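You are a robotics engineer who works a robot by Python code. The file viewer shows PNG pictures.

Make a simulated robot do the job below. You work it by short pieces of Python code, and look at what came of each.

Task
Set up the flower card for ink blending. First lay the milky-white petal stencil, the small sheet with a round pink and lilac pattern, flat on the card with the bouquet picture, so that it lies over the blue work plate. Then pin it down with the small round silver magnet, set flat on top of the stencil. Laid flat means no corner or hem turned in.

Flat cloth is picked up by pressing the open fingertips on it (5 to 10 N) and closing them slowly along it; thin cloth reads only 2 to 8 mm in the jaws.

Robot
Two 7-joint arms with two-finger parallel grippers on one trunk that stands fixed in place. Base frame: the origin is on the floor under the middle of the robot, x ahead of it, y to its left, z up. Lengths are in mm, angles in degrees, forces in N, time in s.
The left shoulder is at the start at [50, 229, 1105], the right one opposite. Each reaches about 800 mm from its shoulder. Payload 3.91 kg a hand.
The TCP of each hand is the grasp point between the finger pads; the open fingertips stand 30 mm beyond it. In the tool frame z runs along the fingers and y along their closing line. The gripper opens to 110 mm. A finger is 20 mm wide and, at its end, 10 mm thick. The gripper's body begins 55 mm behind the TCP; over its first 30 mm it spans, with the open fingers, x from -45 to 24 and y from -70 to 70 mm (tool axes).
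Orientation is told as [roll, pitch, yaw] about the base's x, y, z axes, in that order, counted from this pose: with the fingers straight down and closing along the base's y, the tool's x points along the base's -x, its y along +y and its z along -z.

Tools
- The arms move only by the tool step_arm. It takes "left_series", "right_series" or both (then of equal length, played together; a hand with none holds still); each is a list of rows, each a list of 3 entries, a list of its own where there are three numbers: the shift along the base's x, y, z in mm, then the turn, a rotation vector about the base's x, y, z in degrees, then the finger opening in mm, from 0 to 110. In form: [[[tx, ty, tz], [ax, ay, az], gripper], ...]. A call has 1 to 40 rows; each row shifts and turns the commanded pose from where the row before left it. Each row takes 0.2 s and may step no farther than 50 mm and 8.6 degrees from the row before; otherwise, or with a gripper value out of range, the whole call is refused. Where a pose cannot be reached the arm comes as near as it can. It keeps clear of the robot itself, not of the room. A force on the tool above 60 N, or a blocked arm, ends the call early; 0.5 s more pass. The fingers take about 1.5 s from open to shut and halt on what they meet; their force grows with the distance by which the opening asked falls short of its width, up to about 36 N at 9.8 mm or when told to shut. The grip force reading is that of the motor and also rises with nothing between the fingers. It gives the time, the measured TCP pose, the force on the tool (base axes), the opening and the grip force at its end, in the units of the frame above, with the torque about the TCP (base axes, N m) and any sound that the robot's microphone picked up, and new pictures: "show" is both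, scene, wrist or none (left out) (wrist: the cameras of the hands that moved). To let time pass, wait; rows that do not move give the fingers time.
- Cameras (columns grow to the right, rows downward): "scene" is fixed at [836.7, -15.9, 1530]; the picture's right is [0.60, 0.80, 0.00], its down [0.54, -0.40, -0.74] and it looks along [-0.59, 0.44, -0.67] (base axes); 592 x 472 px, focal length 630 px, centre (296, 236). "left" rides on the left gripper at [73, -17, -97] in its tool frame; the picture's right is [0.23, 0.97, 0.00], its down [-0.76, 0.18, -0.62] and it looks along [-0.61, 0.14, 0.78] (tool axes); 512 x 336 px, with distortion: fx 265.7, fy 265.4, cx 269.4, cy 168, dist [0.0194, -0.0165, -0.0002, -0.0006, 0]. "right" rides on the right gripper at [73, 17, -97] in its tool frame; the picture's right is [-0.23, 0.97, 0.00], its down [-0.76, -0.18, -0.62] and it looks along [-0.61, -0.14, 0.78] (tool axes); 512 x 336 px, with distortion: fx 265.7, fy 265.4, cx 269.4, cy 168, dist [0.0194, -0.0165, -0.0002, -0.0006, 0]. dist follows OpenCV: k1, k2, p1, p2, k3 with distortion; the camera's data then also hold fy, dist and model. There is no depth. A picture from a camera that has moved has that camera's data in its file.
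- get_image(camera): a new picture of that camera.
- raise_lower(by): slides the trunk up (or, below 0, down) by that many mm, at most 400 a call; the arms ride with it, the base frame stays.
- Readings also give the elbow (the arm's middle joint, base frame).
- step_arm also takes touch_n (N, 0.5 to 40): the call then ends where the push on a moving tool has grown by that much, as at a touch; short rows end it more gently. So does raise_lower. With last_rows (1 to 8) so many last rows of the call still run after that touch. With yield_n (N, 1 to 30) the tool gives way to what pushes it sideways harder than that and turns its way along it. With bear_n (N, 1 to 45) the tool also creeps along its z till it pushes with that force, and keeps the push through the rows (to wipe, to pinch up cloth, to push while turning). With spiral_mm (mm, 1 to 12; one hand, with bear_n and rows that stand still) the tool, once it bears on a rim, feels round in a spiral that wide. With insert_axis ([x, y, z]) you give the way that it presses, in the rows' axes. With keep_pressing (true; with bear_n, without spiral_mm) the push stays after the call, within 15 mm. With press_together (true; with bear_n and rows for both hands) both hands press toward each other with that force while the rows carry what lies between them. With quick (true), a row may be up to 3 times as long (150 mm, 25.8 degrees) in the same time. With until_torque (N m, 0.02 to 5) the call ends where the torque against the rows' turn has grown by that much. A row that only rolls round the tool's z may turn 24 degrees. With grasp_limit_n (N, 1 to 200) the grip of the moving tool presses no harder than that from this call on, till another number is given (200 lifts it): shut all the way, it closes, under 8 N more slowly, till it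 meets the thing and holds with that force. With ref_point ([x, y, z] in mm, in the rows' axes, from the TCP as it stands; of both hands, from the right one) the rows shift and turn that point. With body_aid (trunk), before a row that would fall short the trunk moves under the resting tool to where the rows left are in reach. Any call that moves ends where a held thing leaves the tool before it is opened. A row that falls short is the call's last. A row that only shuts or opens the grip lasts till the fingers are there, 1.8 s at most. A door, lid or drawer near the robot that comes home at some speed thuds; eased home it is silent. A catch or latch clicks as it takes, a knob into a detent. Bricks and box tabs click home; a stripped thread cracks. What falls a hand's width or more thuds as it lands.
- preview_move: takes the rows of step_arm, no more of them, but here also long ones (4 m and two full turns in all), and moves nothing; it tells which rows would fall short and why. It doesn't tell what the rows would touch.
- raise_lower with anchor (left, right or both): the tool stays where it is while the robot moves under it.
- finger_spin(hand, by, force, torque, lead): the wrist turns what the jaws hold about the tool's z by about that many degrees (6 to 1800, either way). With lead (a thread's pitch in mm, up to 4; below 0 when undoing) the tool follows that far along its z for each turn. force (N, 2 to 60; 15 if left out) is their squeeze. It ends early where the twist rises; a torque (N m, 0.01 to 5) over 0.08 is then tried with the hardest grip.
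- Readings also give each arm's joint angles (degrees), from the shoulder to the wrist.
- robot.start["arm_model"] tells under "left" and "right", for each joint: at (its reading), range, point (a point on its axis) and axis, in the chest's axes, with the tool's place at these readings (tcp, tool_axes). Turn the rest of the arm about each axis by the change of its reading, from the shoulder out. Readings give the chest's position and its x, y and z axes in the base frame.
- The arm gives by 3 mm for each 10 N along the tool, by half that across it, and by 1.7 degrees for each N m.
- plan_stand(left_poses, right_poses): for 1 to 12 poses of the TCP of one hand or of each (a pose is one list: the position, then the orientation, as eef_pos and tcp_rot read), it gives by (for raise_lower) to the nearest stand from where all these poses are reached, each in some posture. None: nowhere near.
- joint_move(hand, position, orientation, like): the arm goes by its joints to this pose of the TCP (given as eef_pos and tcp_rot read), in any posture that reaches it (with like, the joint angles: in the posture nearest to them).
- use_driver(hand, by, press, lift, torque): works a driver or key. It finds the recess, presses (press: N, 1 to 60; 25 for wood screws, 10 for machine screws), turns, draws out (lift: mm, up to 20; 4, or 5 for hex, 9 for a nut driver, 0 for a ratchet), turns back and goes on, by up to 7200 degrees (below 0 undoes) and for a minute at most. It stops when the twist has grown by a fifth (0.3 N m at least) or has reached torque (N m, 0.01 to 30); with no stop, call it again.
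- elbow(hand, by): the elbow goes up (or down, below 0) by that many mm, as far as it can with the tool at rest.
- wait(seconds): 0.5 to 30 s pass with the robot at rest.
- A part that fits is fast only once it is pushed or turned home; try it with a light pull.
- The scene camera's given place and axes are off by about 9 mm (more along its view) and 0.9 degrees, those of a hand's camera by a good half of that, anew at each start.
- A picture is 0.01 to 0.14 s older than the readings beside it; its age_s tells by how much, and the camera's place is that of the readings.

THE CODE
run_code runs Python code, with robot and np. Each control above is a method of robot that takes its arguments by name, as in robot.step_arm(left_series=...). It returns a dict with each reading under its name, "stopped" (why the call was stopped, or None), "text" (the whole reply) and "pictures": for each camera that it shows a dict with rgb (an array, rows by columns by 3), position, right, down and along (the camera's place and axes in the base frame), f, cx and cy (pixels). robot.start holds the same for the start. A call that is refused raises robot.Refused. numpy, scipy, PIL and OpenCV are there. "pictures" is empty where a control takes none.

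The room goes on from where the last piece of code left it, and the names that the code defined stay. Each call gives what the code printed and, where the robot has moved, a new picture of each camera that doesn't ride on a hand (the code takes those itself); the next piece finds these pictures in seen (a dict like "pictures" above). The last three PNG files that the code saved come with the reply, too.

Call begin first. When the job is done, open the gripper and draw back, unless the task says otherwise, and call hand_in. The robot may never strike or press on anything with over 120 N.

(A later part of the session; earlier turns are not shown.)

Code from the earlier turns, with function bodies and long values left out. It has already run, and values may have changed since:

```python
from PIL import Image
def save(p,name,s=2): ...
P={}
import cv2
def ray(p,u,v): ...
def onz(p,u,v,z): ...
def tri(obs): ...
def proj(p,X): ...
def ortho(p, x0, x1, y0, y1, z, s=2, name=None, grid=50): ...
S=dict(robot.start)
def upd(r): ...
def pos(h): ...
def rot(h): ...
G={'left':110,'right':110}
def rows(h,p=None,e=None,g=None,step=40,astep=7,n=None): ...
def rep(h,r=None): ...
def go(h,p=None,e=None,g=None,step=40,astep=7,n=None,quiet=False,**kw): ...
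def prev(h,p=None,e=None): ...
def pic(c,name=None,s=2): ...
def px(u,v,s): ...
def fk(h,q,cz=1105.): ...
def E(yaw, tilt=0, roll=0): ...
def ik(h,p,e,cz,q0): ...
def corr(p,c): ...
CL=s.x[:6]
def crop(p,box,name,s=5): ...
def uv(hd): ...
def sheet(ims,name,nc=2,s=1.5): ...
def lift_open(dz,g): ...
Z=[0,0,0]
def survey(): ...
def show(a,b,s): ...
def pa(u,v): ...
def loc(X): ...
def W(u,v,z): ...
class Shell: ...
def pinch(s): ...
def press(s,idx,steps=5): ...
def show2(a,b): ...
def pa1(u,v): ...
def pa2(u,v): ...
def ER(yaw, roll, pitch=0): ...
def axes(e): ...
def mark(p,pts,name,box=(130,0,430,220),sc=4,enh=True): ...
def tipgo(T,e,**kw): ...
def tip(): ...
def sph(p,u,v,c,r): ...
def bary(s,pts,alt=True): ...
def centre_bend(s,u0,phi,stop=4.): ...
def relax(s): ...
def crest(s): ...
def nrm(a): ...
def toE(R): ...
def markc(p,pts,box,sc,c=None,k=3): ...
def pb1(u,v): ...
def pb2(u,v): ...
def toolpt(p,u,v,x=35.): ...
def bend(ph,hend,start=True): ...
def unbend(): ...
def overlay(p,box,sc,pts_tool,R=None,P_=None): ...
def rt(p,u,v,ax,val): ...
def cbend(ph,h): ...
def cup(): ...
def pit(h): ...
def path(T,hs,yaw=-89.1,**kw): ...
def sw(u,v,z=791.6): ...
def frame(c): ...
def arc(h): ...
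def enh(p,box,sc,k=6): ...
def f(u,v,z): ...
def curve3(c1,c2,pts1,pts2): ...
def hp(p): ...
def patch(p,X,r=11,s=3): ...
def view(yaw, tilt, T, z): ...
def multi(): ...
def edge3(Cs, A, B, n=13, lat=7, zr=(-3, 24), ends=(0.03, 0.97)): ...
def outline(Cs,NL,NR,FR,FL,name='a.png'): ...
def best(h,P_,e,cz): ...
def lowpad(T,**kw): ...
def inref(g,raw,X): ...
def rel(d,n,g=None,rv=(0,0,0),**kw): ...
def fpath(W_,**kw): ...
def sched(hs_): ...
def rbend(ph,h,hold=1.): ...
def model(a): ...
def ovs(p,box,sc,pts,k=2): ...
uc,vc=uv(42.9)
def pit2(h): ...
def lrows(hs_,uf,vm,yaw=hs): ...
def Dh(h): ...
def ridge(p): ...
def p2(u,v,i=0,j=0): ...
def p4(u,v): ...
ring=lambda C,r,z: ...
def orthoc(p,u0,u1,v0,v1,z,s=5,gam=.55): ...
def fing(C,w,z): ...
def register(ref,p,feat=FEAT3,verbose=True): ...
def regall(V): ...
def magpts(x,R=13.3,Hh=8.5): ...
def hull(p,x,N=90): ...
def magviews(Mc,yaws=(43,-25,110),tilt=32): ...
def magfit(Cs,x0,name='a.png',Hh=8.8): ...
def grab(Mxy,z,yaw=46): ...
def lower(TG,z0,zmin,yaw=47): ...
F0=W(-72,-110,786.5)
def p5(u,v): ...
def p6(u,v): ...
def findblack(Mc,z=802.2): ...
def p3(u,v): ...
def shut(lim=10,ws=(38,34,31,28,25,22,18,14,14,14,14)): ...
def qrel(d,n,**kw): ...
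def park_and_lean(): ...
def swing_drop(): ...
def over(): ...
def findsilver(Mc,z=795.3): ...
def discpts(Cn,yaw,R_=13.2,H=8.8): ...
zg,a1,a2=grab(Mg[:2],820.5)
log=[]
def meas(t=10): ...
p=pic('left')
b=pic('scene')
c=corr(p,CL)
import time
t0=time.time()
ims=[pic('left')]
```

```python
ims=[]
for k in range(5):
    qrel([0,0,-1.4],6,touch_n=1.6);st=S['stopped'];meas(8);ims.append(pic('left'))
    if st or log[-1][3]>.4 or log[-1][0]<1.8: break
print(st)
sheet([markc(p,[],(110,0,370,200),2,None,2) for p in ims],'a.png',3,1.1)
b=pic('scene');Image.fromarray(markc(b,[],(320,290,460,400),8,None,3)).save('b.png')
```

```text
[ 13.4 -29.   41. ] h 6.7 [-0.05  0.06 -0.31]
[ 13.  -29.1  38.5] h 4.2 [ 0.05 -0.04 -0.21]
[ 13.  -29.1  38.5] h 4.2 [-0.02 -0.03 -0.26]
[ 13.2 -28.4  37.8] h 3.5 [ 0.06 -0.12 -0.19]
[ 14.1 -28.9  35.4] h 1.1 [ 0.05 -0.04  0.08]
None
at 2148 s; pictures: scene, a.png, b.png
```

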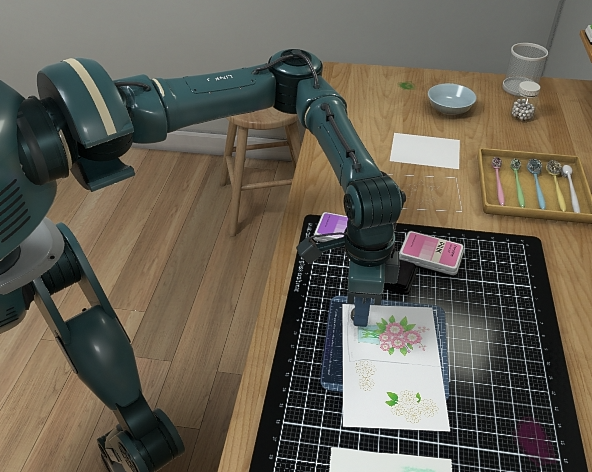

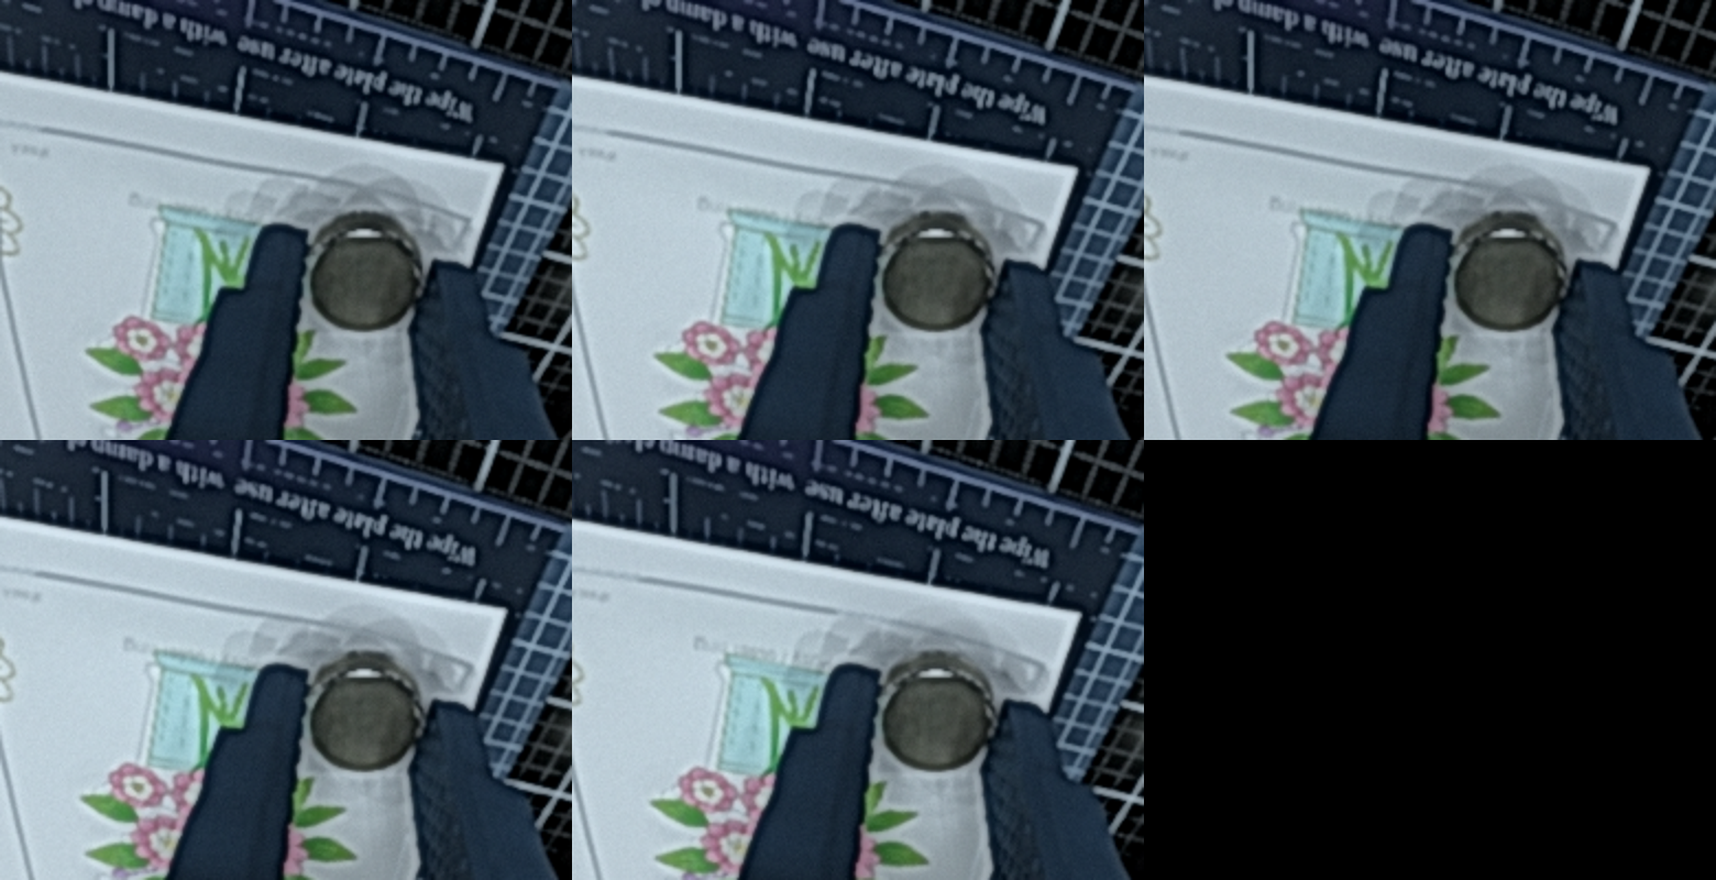

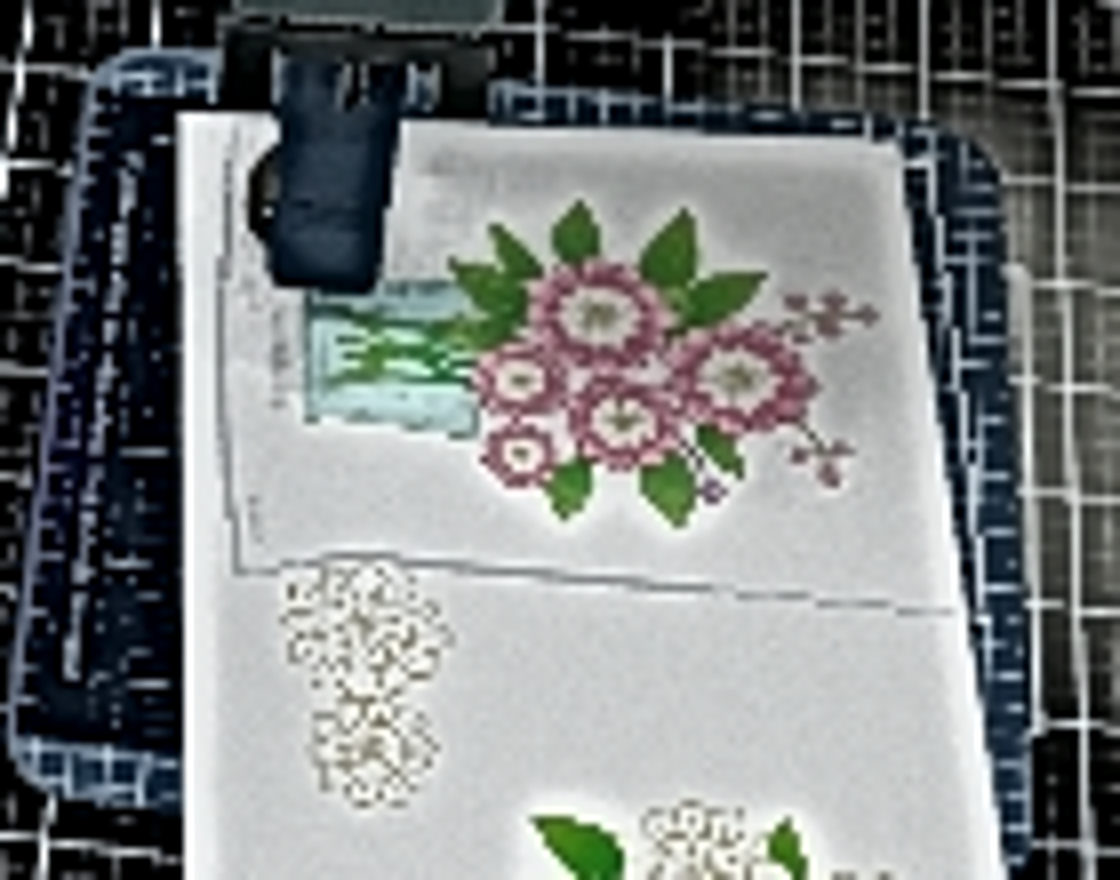

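```python
qrel([0,0,6.],10);upd(robot.wait(seconds=1));a1=pic('left');qrel([0,0,18.],9);upd(robot.wait(seconds=2));a2=pic('left')
go('left',W(34,-68,0)*[1,1,0]+[0,0,850],E(47,0),step=5,quiet=True);upd(robot.wait(seconds=4));a3=pic('left')
sheet([markc(p,[],(110,0,450,200),2,None,2) for p in (a1,a2,a3)],'a.png',3,.9)
```

```text
at 2161 s; pictures: scene, a.png
```

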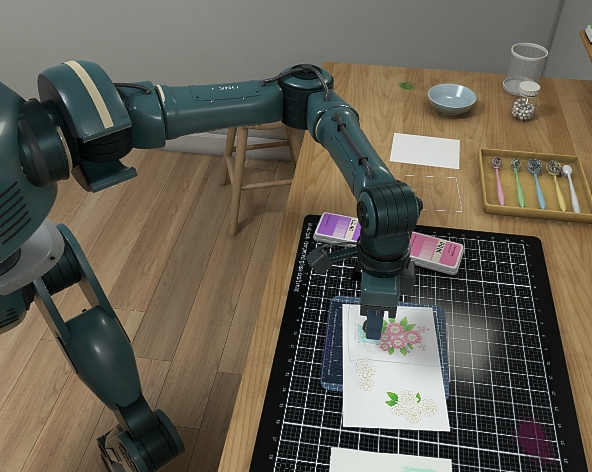

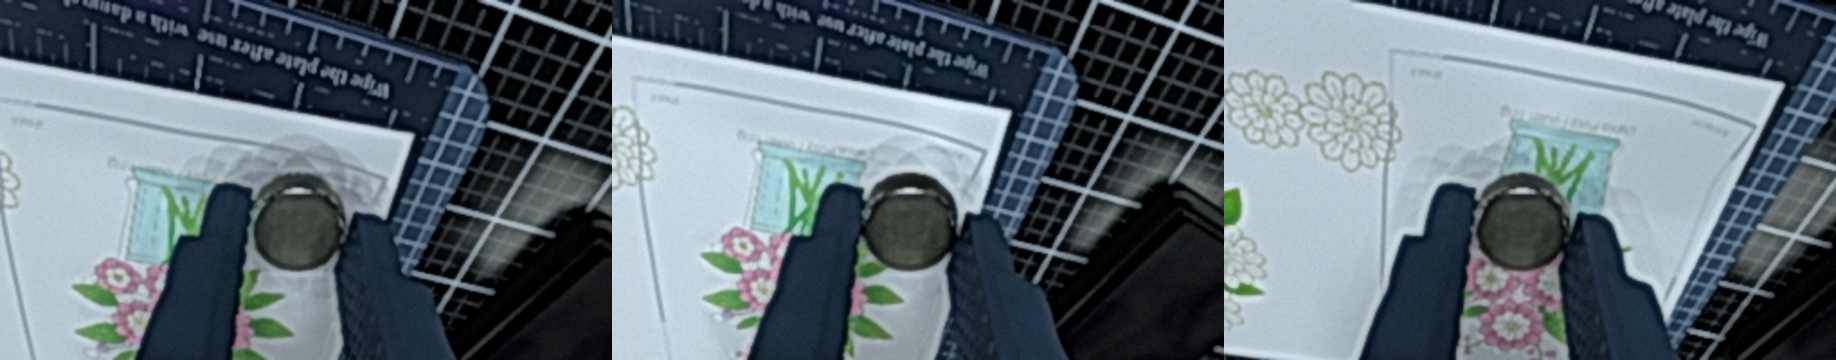

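```python
def probe(u,v,h0=10,hmin=1.5,fmax=.2,dz=1.4,t=7):
    go('left',W(u,v,0)*[1,1,0]+[0,0,845],E(47,0),step=4,quiet=True);go('left',W(u,v,0)+[0,0,zg+5.1+h0],step=.7,touch_n=1.6,quiet=True);meas(t);ims=[pic('left')]
    for k in range(8):
        if log[-1][3]>fmax or log[-1][0]<hmin: break
        qrel([0,0,-dz],6,touch_n=1.6);st=S['stopped'];meas(t);ims.append(pic('left'))
        if st: print(st);break
    return ims
print(W(17,-56,0))
ims=probe(17,-56,h0=10,fmax=.1)
sheet([markc(p,[],(130,0,430,200),2,None,2) for p in ims[-6:]],'a.png',3,1)
```

```text
[411.87 432.55   0.  ]
[ 17.  -55.5  43.1] h 8.8 [-0.06 -0.02 -0.24]
[ 18.3 -56.9  41.2] h 6.9 [-0.01 -0.07  0.04]
[ 16.8 -54.9  40.8] h 6.5 [-0.09  0.08  0.15]
at 2190 s; pictures: scene, a.png
```

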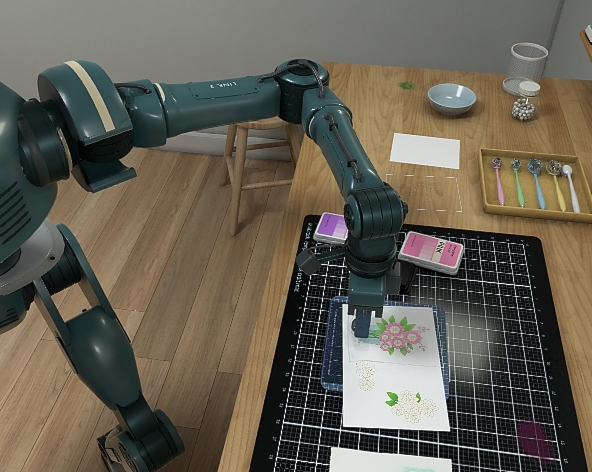

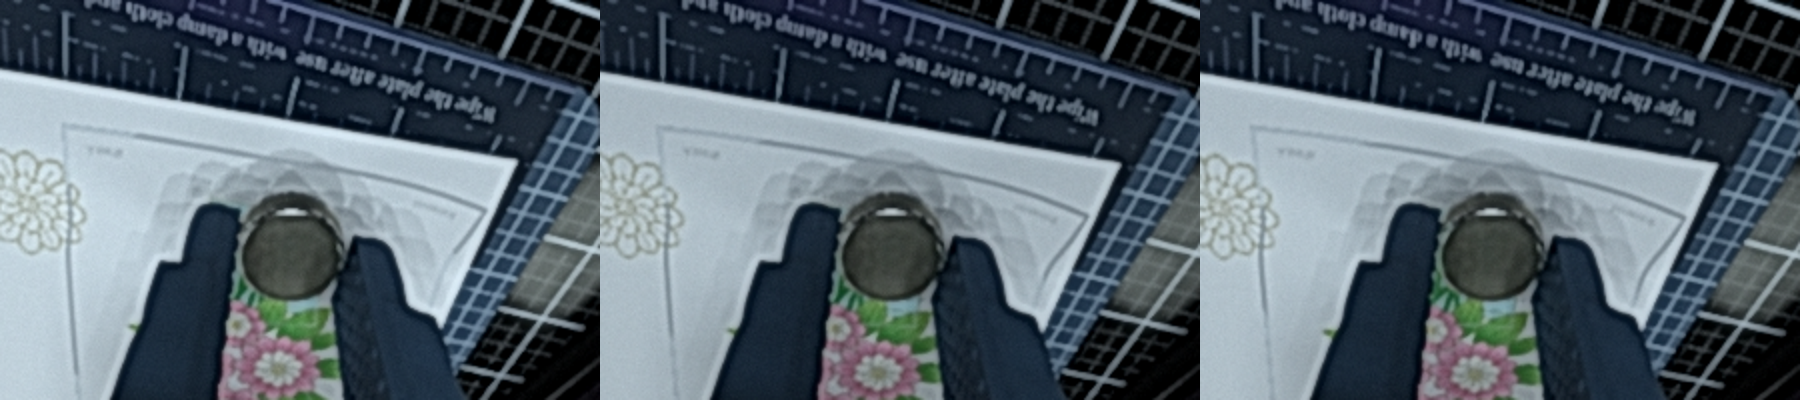

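```python
qrel([0,0,6.],8)
ims=probe(16,-36,h0=6,fmax=-.02,dz=.9,hmin=1.2,t=9)
sheet([markc(p,[],(130,0,430,200),2,None,2) for p in ims[-6:]],'a.png',3,1)
```

```text
[ 15.5 -37.9  40.6] h 6.3 [-0.01  0.05 -0.28]
[ 16.2 -36.6  38.9] h 4.6 [-0.03 -0.04 -0.2 ]
[ 16.2 -36.6  38.9] h 4.6 [ 0.01 -0.08 -0.1 ]
[ 14.6 -36.2  37.1] h 2.8 [ 0.05  0.05 -0.15]
[ 14.5 -35.8  37.2] h 2.9 [-0.04  0.03 -0.02]
[ 14.5 -36.4  37.1] h 2.8 [ 0.03 -0.07 -0.14]
[ 15.3 -35.9  36.1] h 1.8 [ 0.12 -0.04  0.05]
at 2269 s; pictures: scene, a.png
```

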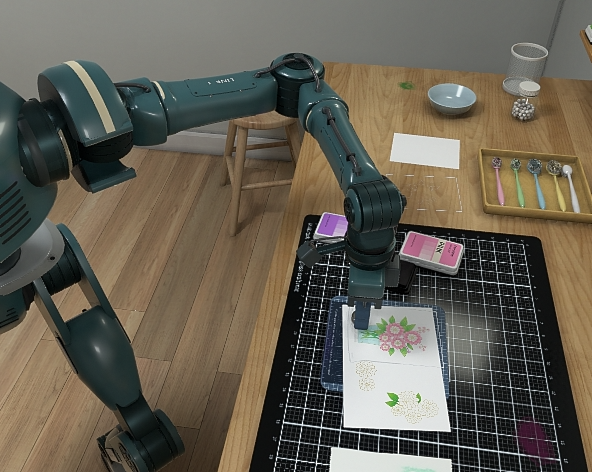

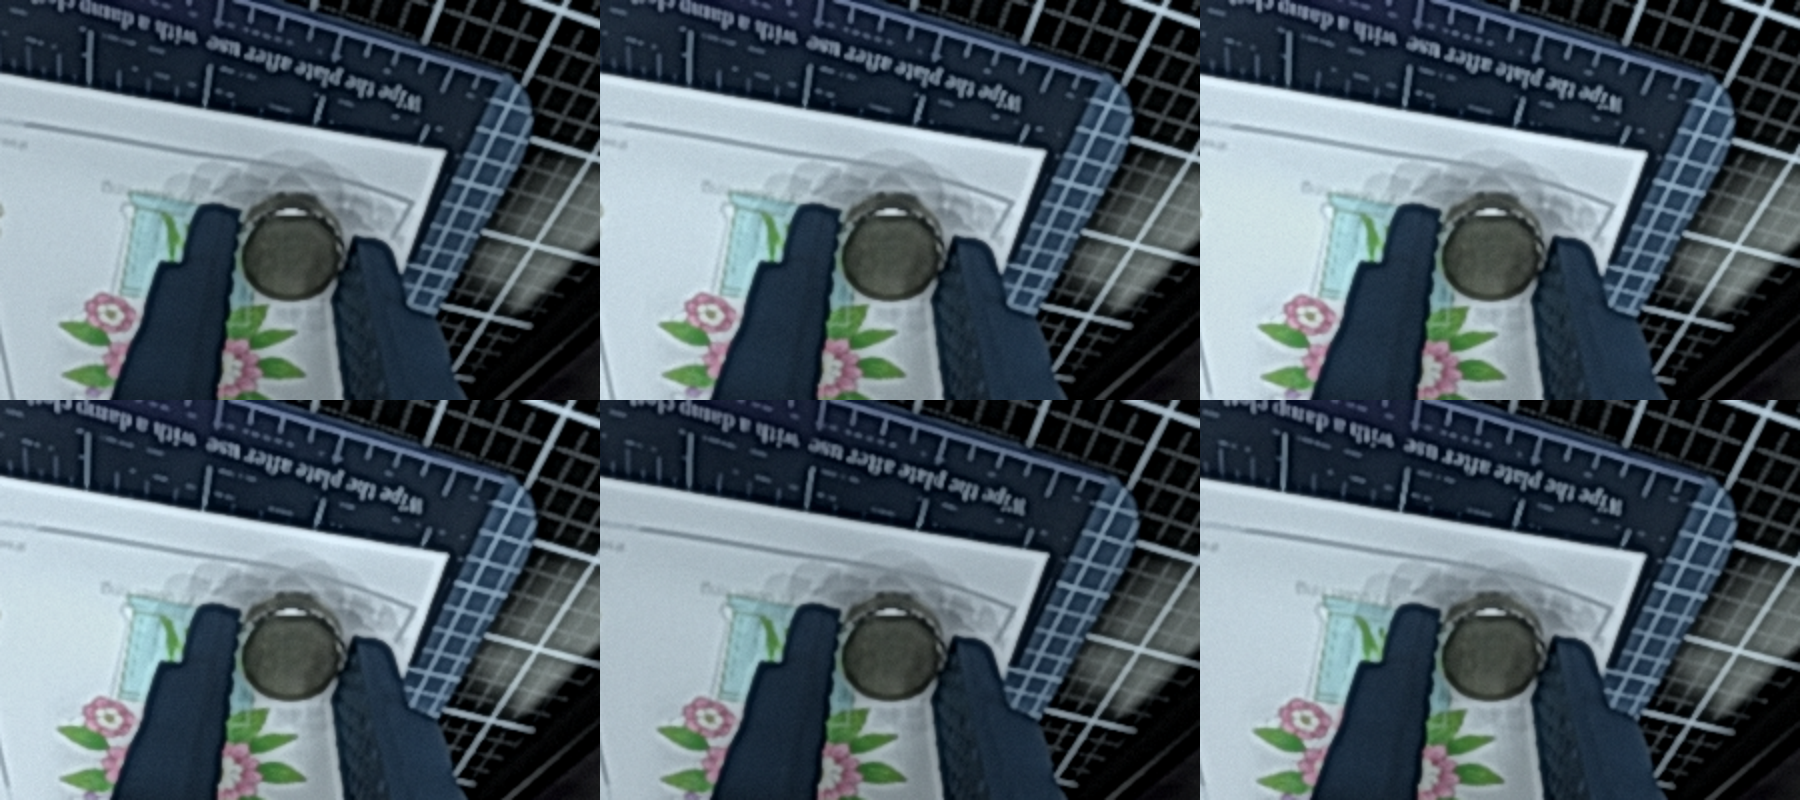

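```python
ims=[pic('left')]
upd(robot.step_arm(left_series=[[Z,Z,w] for w in (18,22,26,30,30)]));G['left']=30;rep('left');ims.append(pic('left'))
for t in (.5,1,3,6):
    upd(robot.wait(seconds=t));ims.append(pic('left'))
sheet([markc(p,[],(190,40,370,200),3,None,0) for p in ims],'a.png',3,1)
```

```text
left t 2270.1 pos [397.0, 446.1, 827.8] rot [0.1, -0.1, 46.9] F [0.8, -0.4, -0.3] T [-0.02, -0.01, -0.01] w 29.9 ff 0.1 stop None
at 2281 s; pictures: scene, a.png
```

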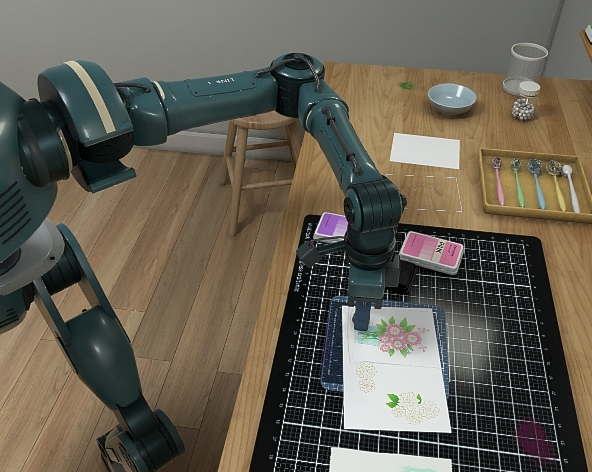

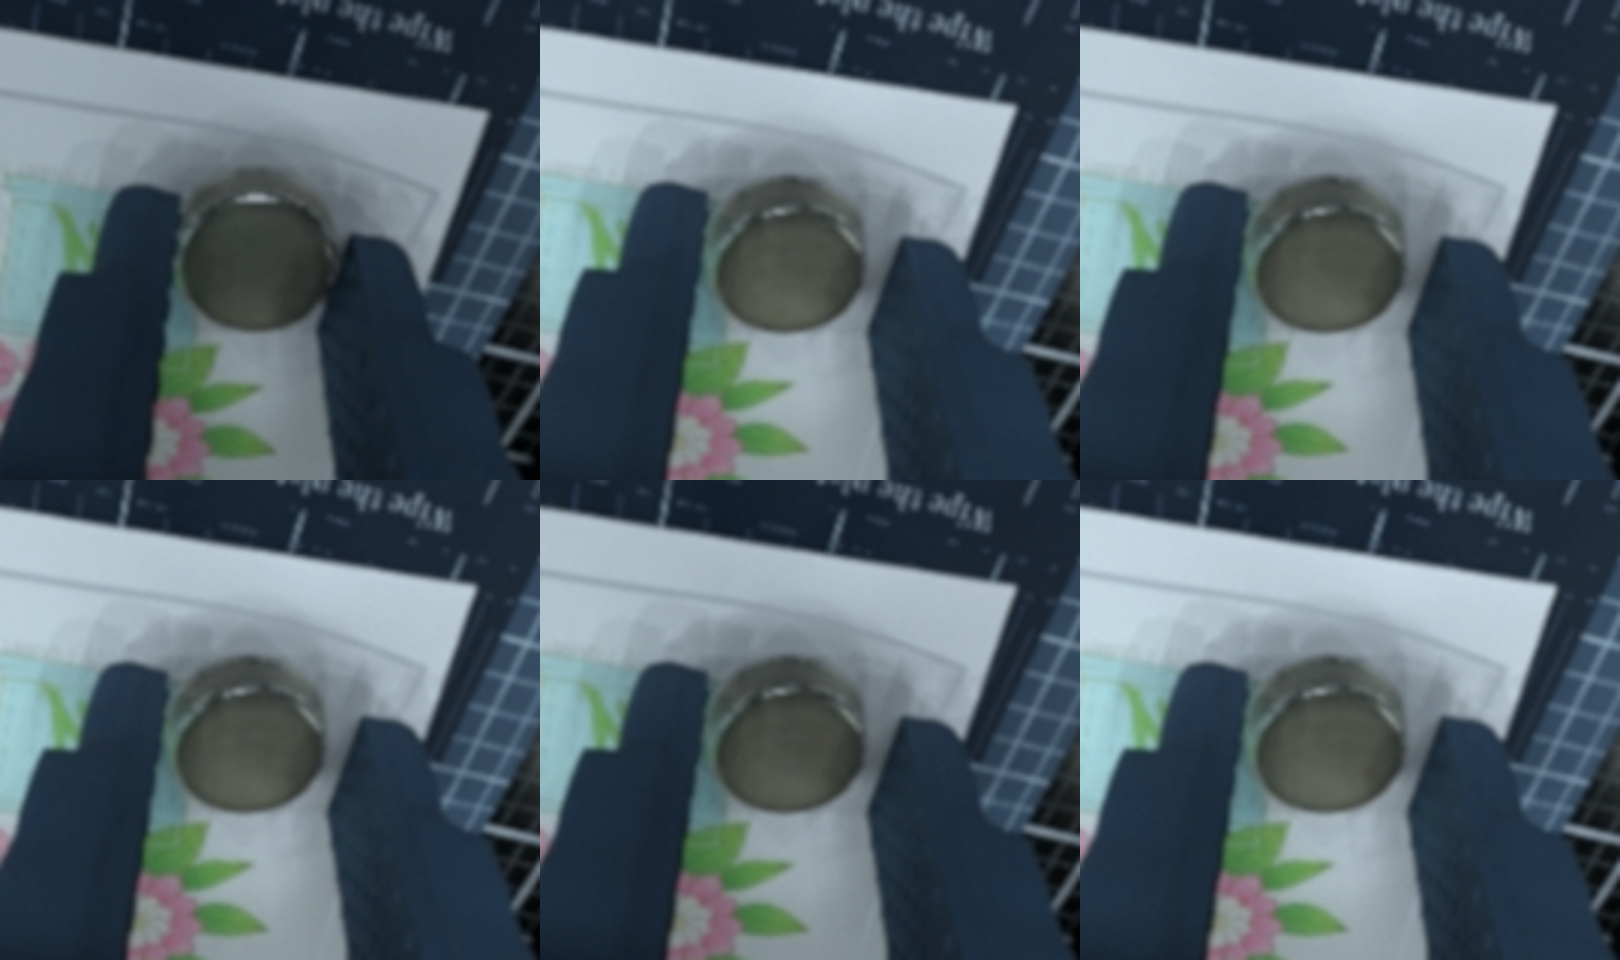

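```python
upd(robot.step_arm(left_series=[[[0,0,.4],Z,w] for w in (33,36,39,42,42)]));G['left']=42
qrel([0,0,12.],8);upd(robot.wait(seconds=1));a1=pic('left');qrel([0,0,40.],8)
Mc=W(16,-36,798)
V=magviews(Mc)
Cm=[corr(p,CL) for p in V]
x=magfit(Cm,[16,-36,6]);print(x.round(1))
sheet([p['rgb'] for p in V]+[a1['rgb']],'b.png',2,1.5)
```

```text
-29.85 [ 15.8 -38.8   6.1   2.4  11.4  13.1]
-25.07 [ 16.4 -36.8   3.6   0.5   3.9  13.7]
-29.81 [ 15.6 -38.8   5.9   2.8   9.1  13.2]
-29.81 [ 16.  -38.8   5.9   5.1   9.7  13.3]
-10.49 [ 15.9 -34.9   5.7  -6.8  -7.7  13.3]
[ 15.8 -38.8   6.1   2.4  11.4  13.1   1.1   0.4   1.7   0.8   1.9   0.3]
at 2306 s; pictures: scene, a.png, b.png
```

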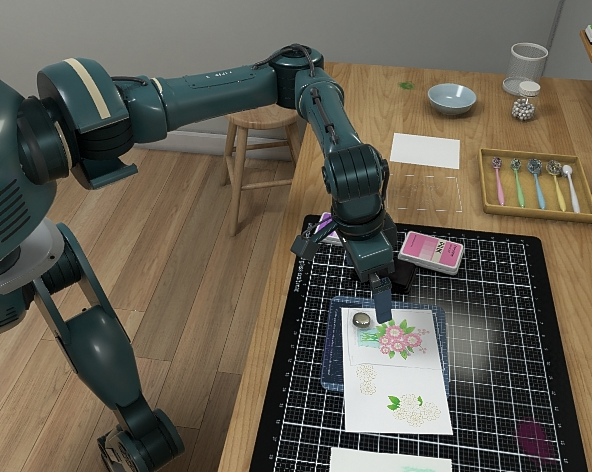

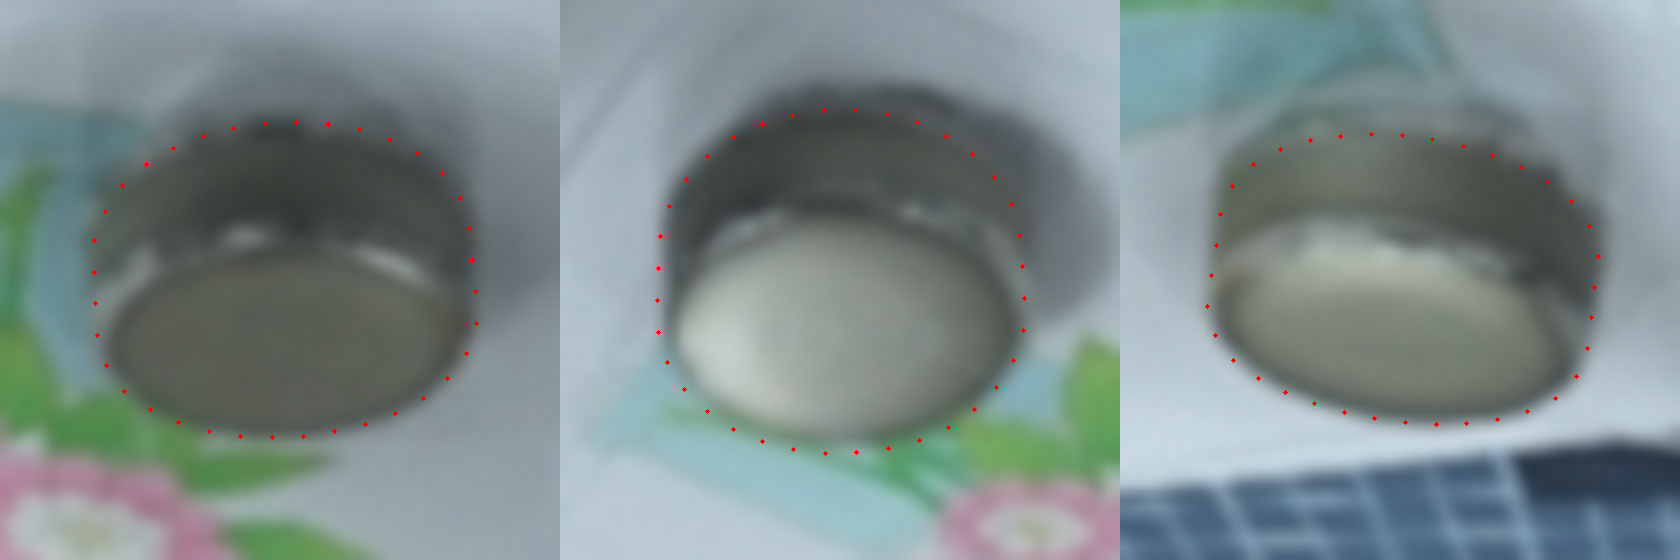

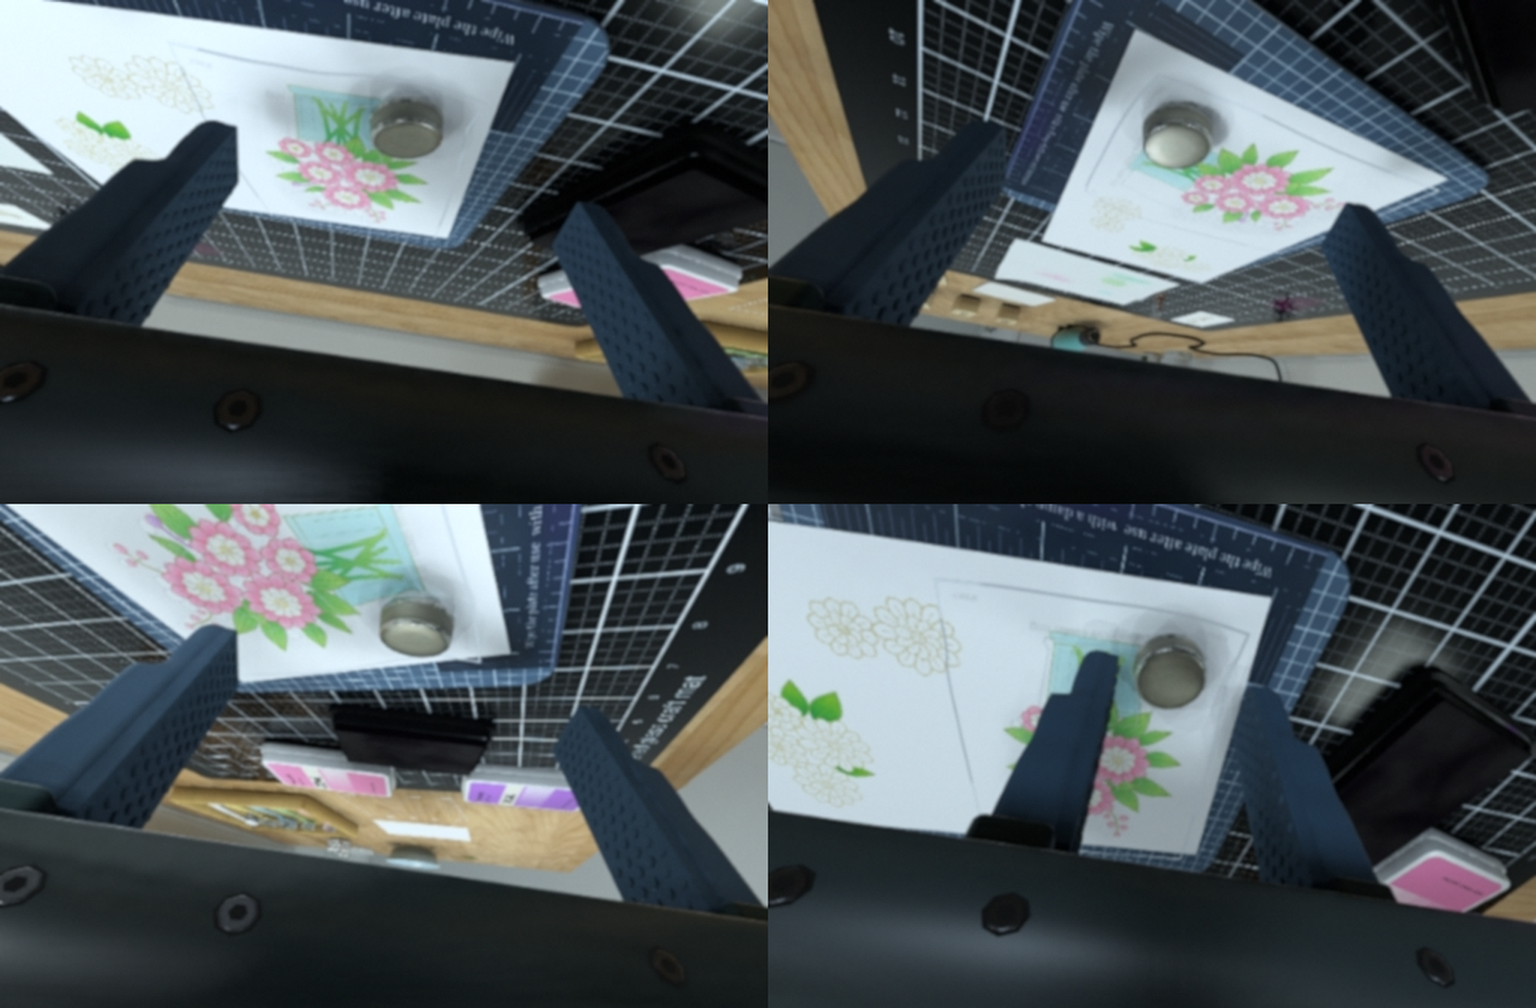

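```python
go('left',W(10,-50,880),E(45,5),step=10,astep=5,quiet=True);upd(robot.wait(seconds=1))
ims=[pic('left')];sc_=[pic('scene')]
for t in (10,20,30):
    upd(robot.wait(seconds=t));ims.append(pic('left'));sc_.append(pic('scene'))
def flow(p,q,box):
    A=p['rgb'][box[1]:box[3],box[0]:box[2]].mean(2).astype(np.float32);B=q['rgb'][box[1]:box[3],box[0]:box[2]].mean(2).astype(np.float32)
    w=cv2.createHanningWindow(A.shape[::-1],cv2.CV_32F);return np.round(cv2.phaseCorrelate(cv2.GaussianBlur(A,(0,0),.8),cv2.GaussianBlur(B,(0,0),.8),w)[0],2)
for q in sc_[1:]: print(flow(sc_[0],q,(375,385,447,429)))
sheet([markc(p,[],(130,0,430,200),2,None,2) for p in ims],'a.png',2,1.2)
```

```text
[0.  0.5]
[0.  0.5]
[-0.01  0.51]
at 2369 s; pictures: scene, a.png
```

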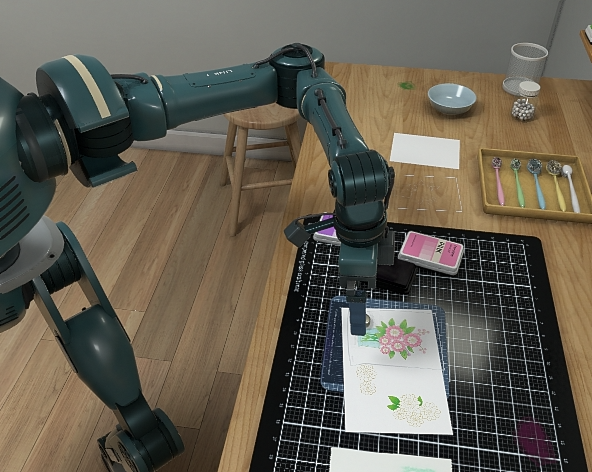

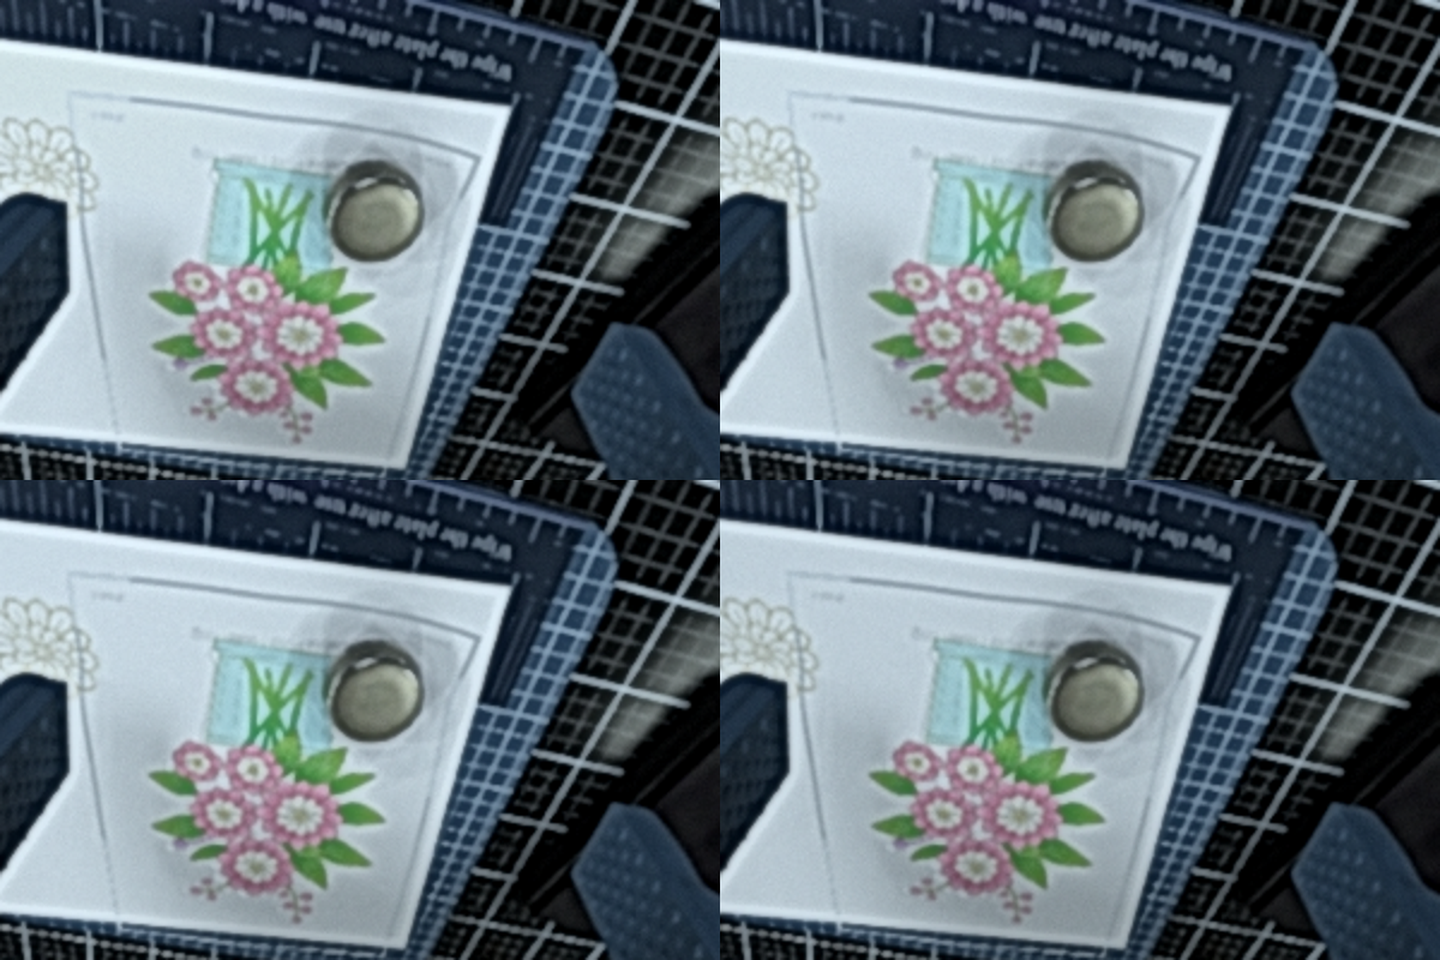

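```python
go('left',W(-10,-64,885),E(43,10),g=110,step=12,quiet=True)
Cs=multi()
Image.fromarray(orthoc(corr(Cs[0],CL),-40,160,-165,25,792,5,1.3)).save('b.png')
s0=P['scene'];s1=pic('scene')
A=[markc(p,[],(300,280,480,472),5,None,0) for p in (s0,s1)];sheet(A,'a.png',2,1)
```

```text
at 2385 s; pictures: scene, b.png, a.png
```

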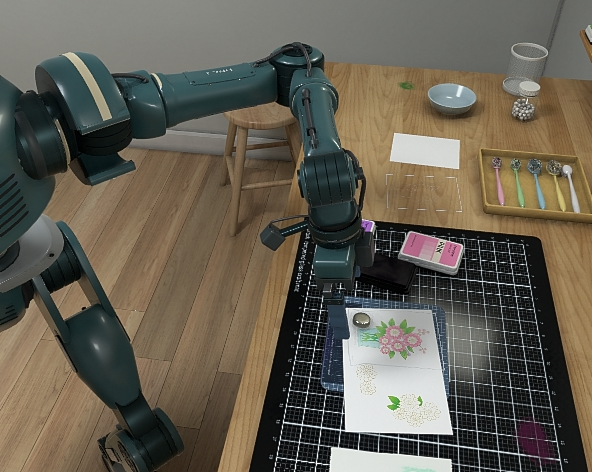

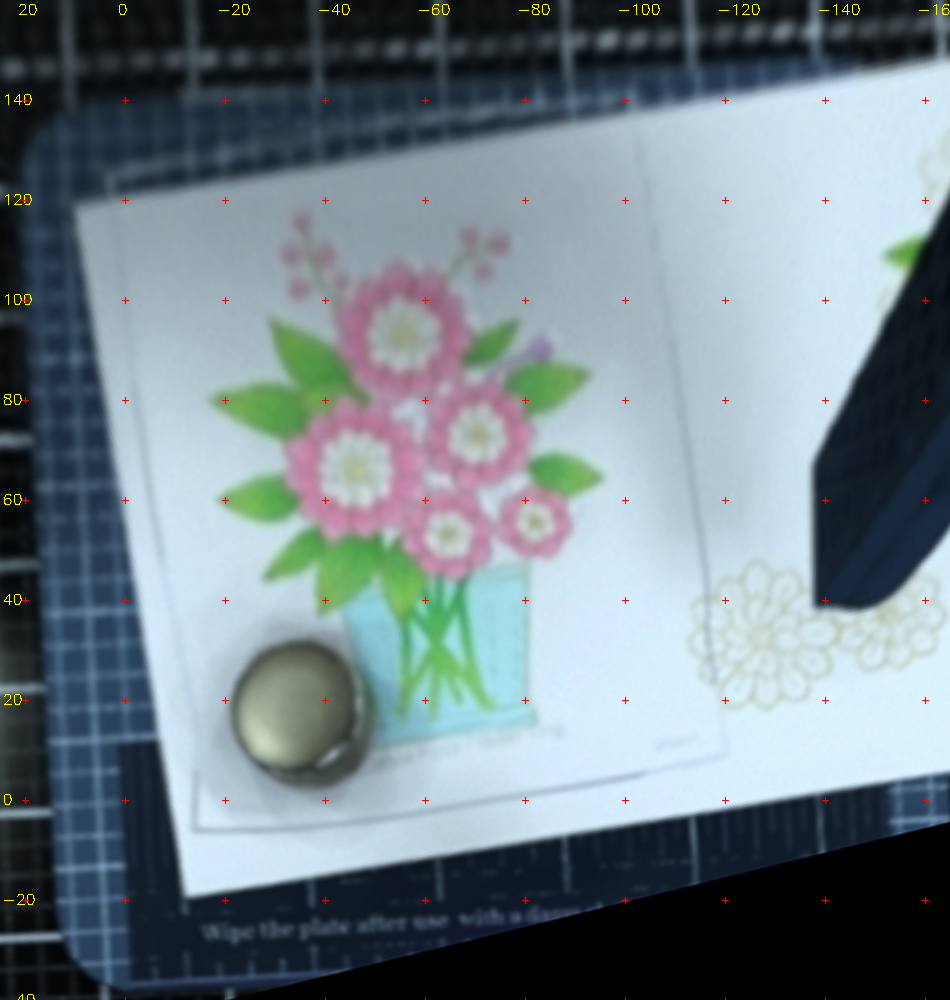

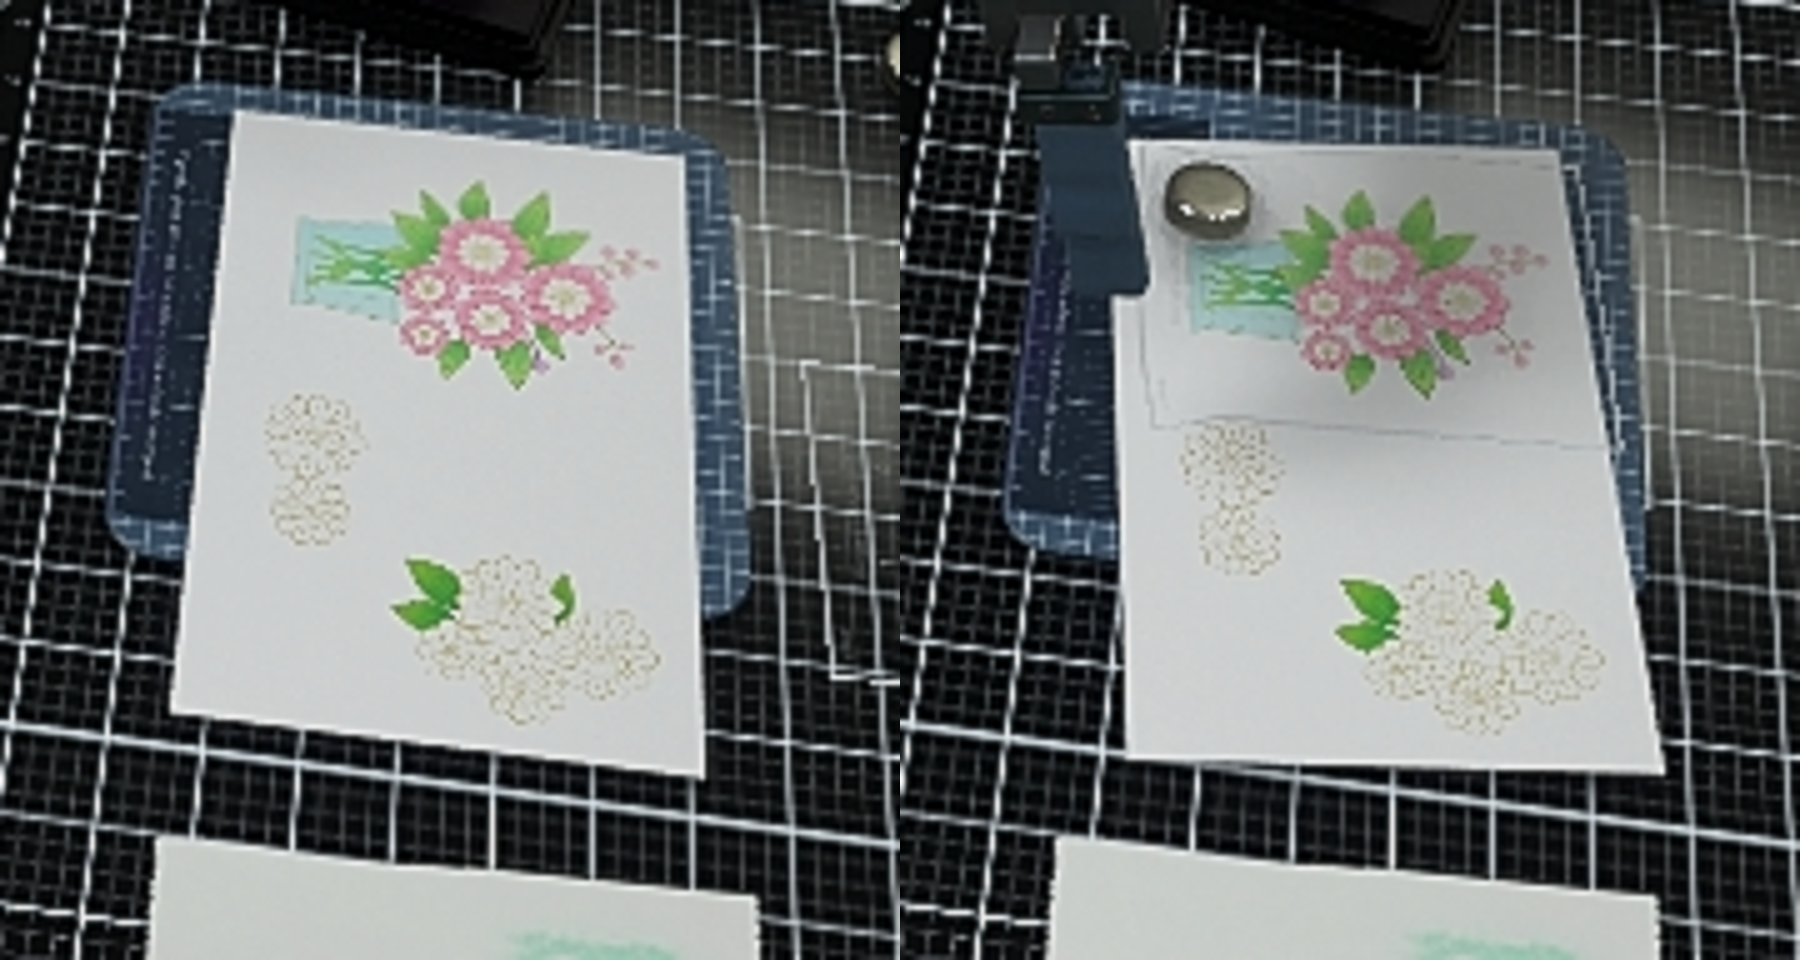

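```python
Mx=W(16,-38.3,0)
go('left',Mx+[0,0,875],E(47,0),g=37,step=12,astep=5,quiet=True);upd(robot.wait(seconds=1.5))
go('left',Mx+[0,0,842],step=4,quiet=True);upd(robot.wait(seconds=1));a1=pic('left')
c=corr(a1,CL);pts=[Mx+[0,0,802.1]+13.2*(np.cos(q)*uc+np.sin(q)*vc) for q in np.linspace(0,6.28,12,endpoint=False)]
Image.fromarray(markc(a1,pts,(190,30,370,200),5,CL,0)).save('a.png');rep('left');print(loc(pos('left')))
```

```text
left t 2391.4 pos [399.6, 442.6, 841.2] rot [0.3, 0.1, 47.3] F [-0.1, 0.3, 0.4] T [0.0, -0.01, 0.03] w 37.5 ff 0.0 stop None
[ 14.85 -40.28  49.6 ]
at 2391 s; pictures: scene, a.png
```

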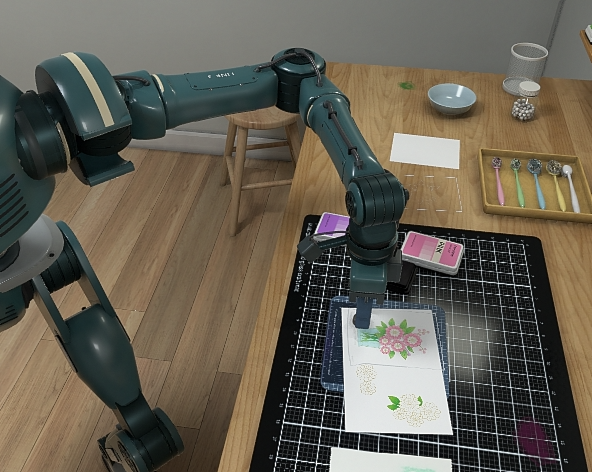

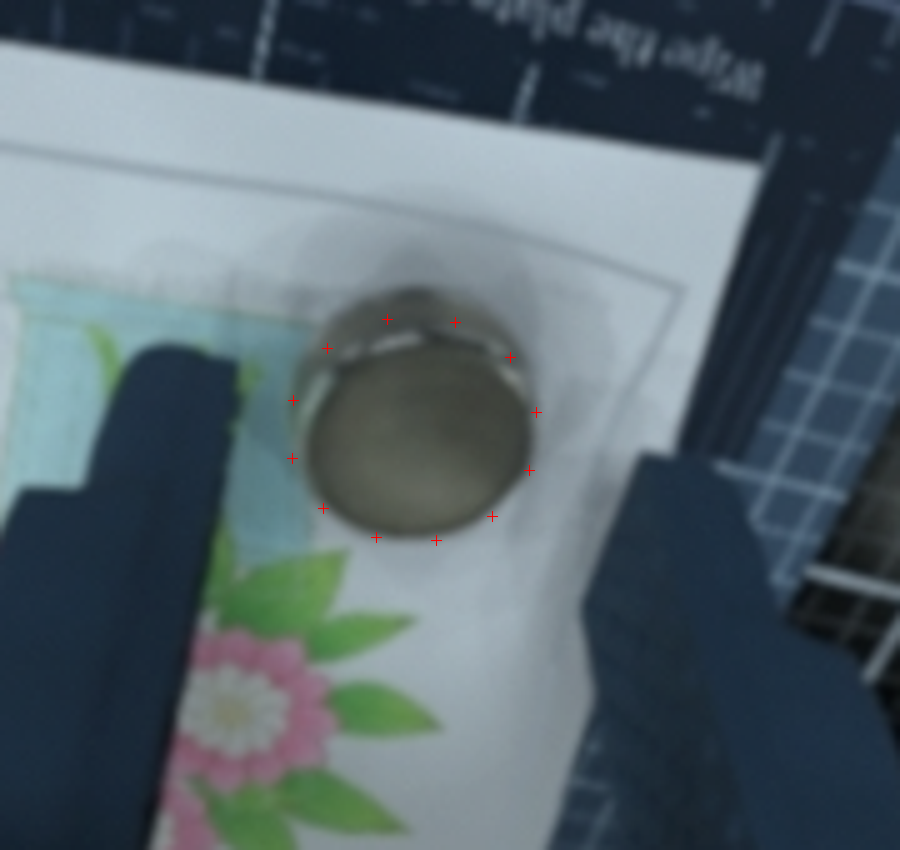

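```python
go('left',Mx+[0,0,827.5],step=.7,touch_n=1.6,quiet=True);go('left',Mx+[0,0,827.5],n=2,quiet=True);print(loc(pos('left')))
shut(10,(34,31,28,25,22,18,14,14,14,14));rep('left');a1=pic('left')
qrel([0,0,10.],8);qrel([0,0,35.],7);a2=pic('left');assert S['left_width']>24
go('left',F0*[1,1,0]+[0,0,870],E(46,0),step=12,astep=5,quiet=True);go('left',F0*[1,1,0]+[0,0,828],step=4,quiet=True)
upd(robot.step_arm(left_series=[[[0,0,-.3],Z,14]]*40,touch_n=1.5));rep('left');assert S['stopped']
upd(robot.step_arm(left_series=[[Z,Z,w] for w in (18,22,27,32,38,42,42)]));G['left']=42;upd(robot.wait(seconds=1));a3=pic('left')
qrel([0,0,20.],8);upd(robot.wait(seconds=.8));Mg,a4=findsilver(F0);print(loc(Mg))
sheet([markc(p,[],(190,40,370,200),3,None,0) for p in (a1,a2,a3,a4)],'a.png',2,1)
```

```text
[ 16.55 -38.45  34.5 ]
left t 2399.0 pos [399.9, 443.7, 825.9] rot [0.2, 0.2, 47.2] F [-0.3, -0.6, 0.3] T [-0.01, -0.01, -0.01] w 26.1 ff 8.4 stop None
left t 2411.8 pos [382.5, 330.4, 822.2] rot [0.3, -0.1, 45.9] F [0.4, 0.8, -0.6] T [0.02, 0.0, -0.04] w 26.1 ff 8.7 stop stopped in row 19 (left hand): the force on the tool changed by as much as was asked; the commanded pose now lies on the row's line, as far along as the tool got
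1526 [380.27 332.44 795.3 ]
[ -74.3  -107.82    3.7 ]
at 2417 s; pictures: scene, a.png
```

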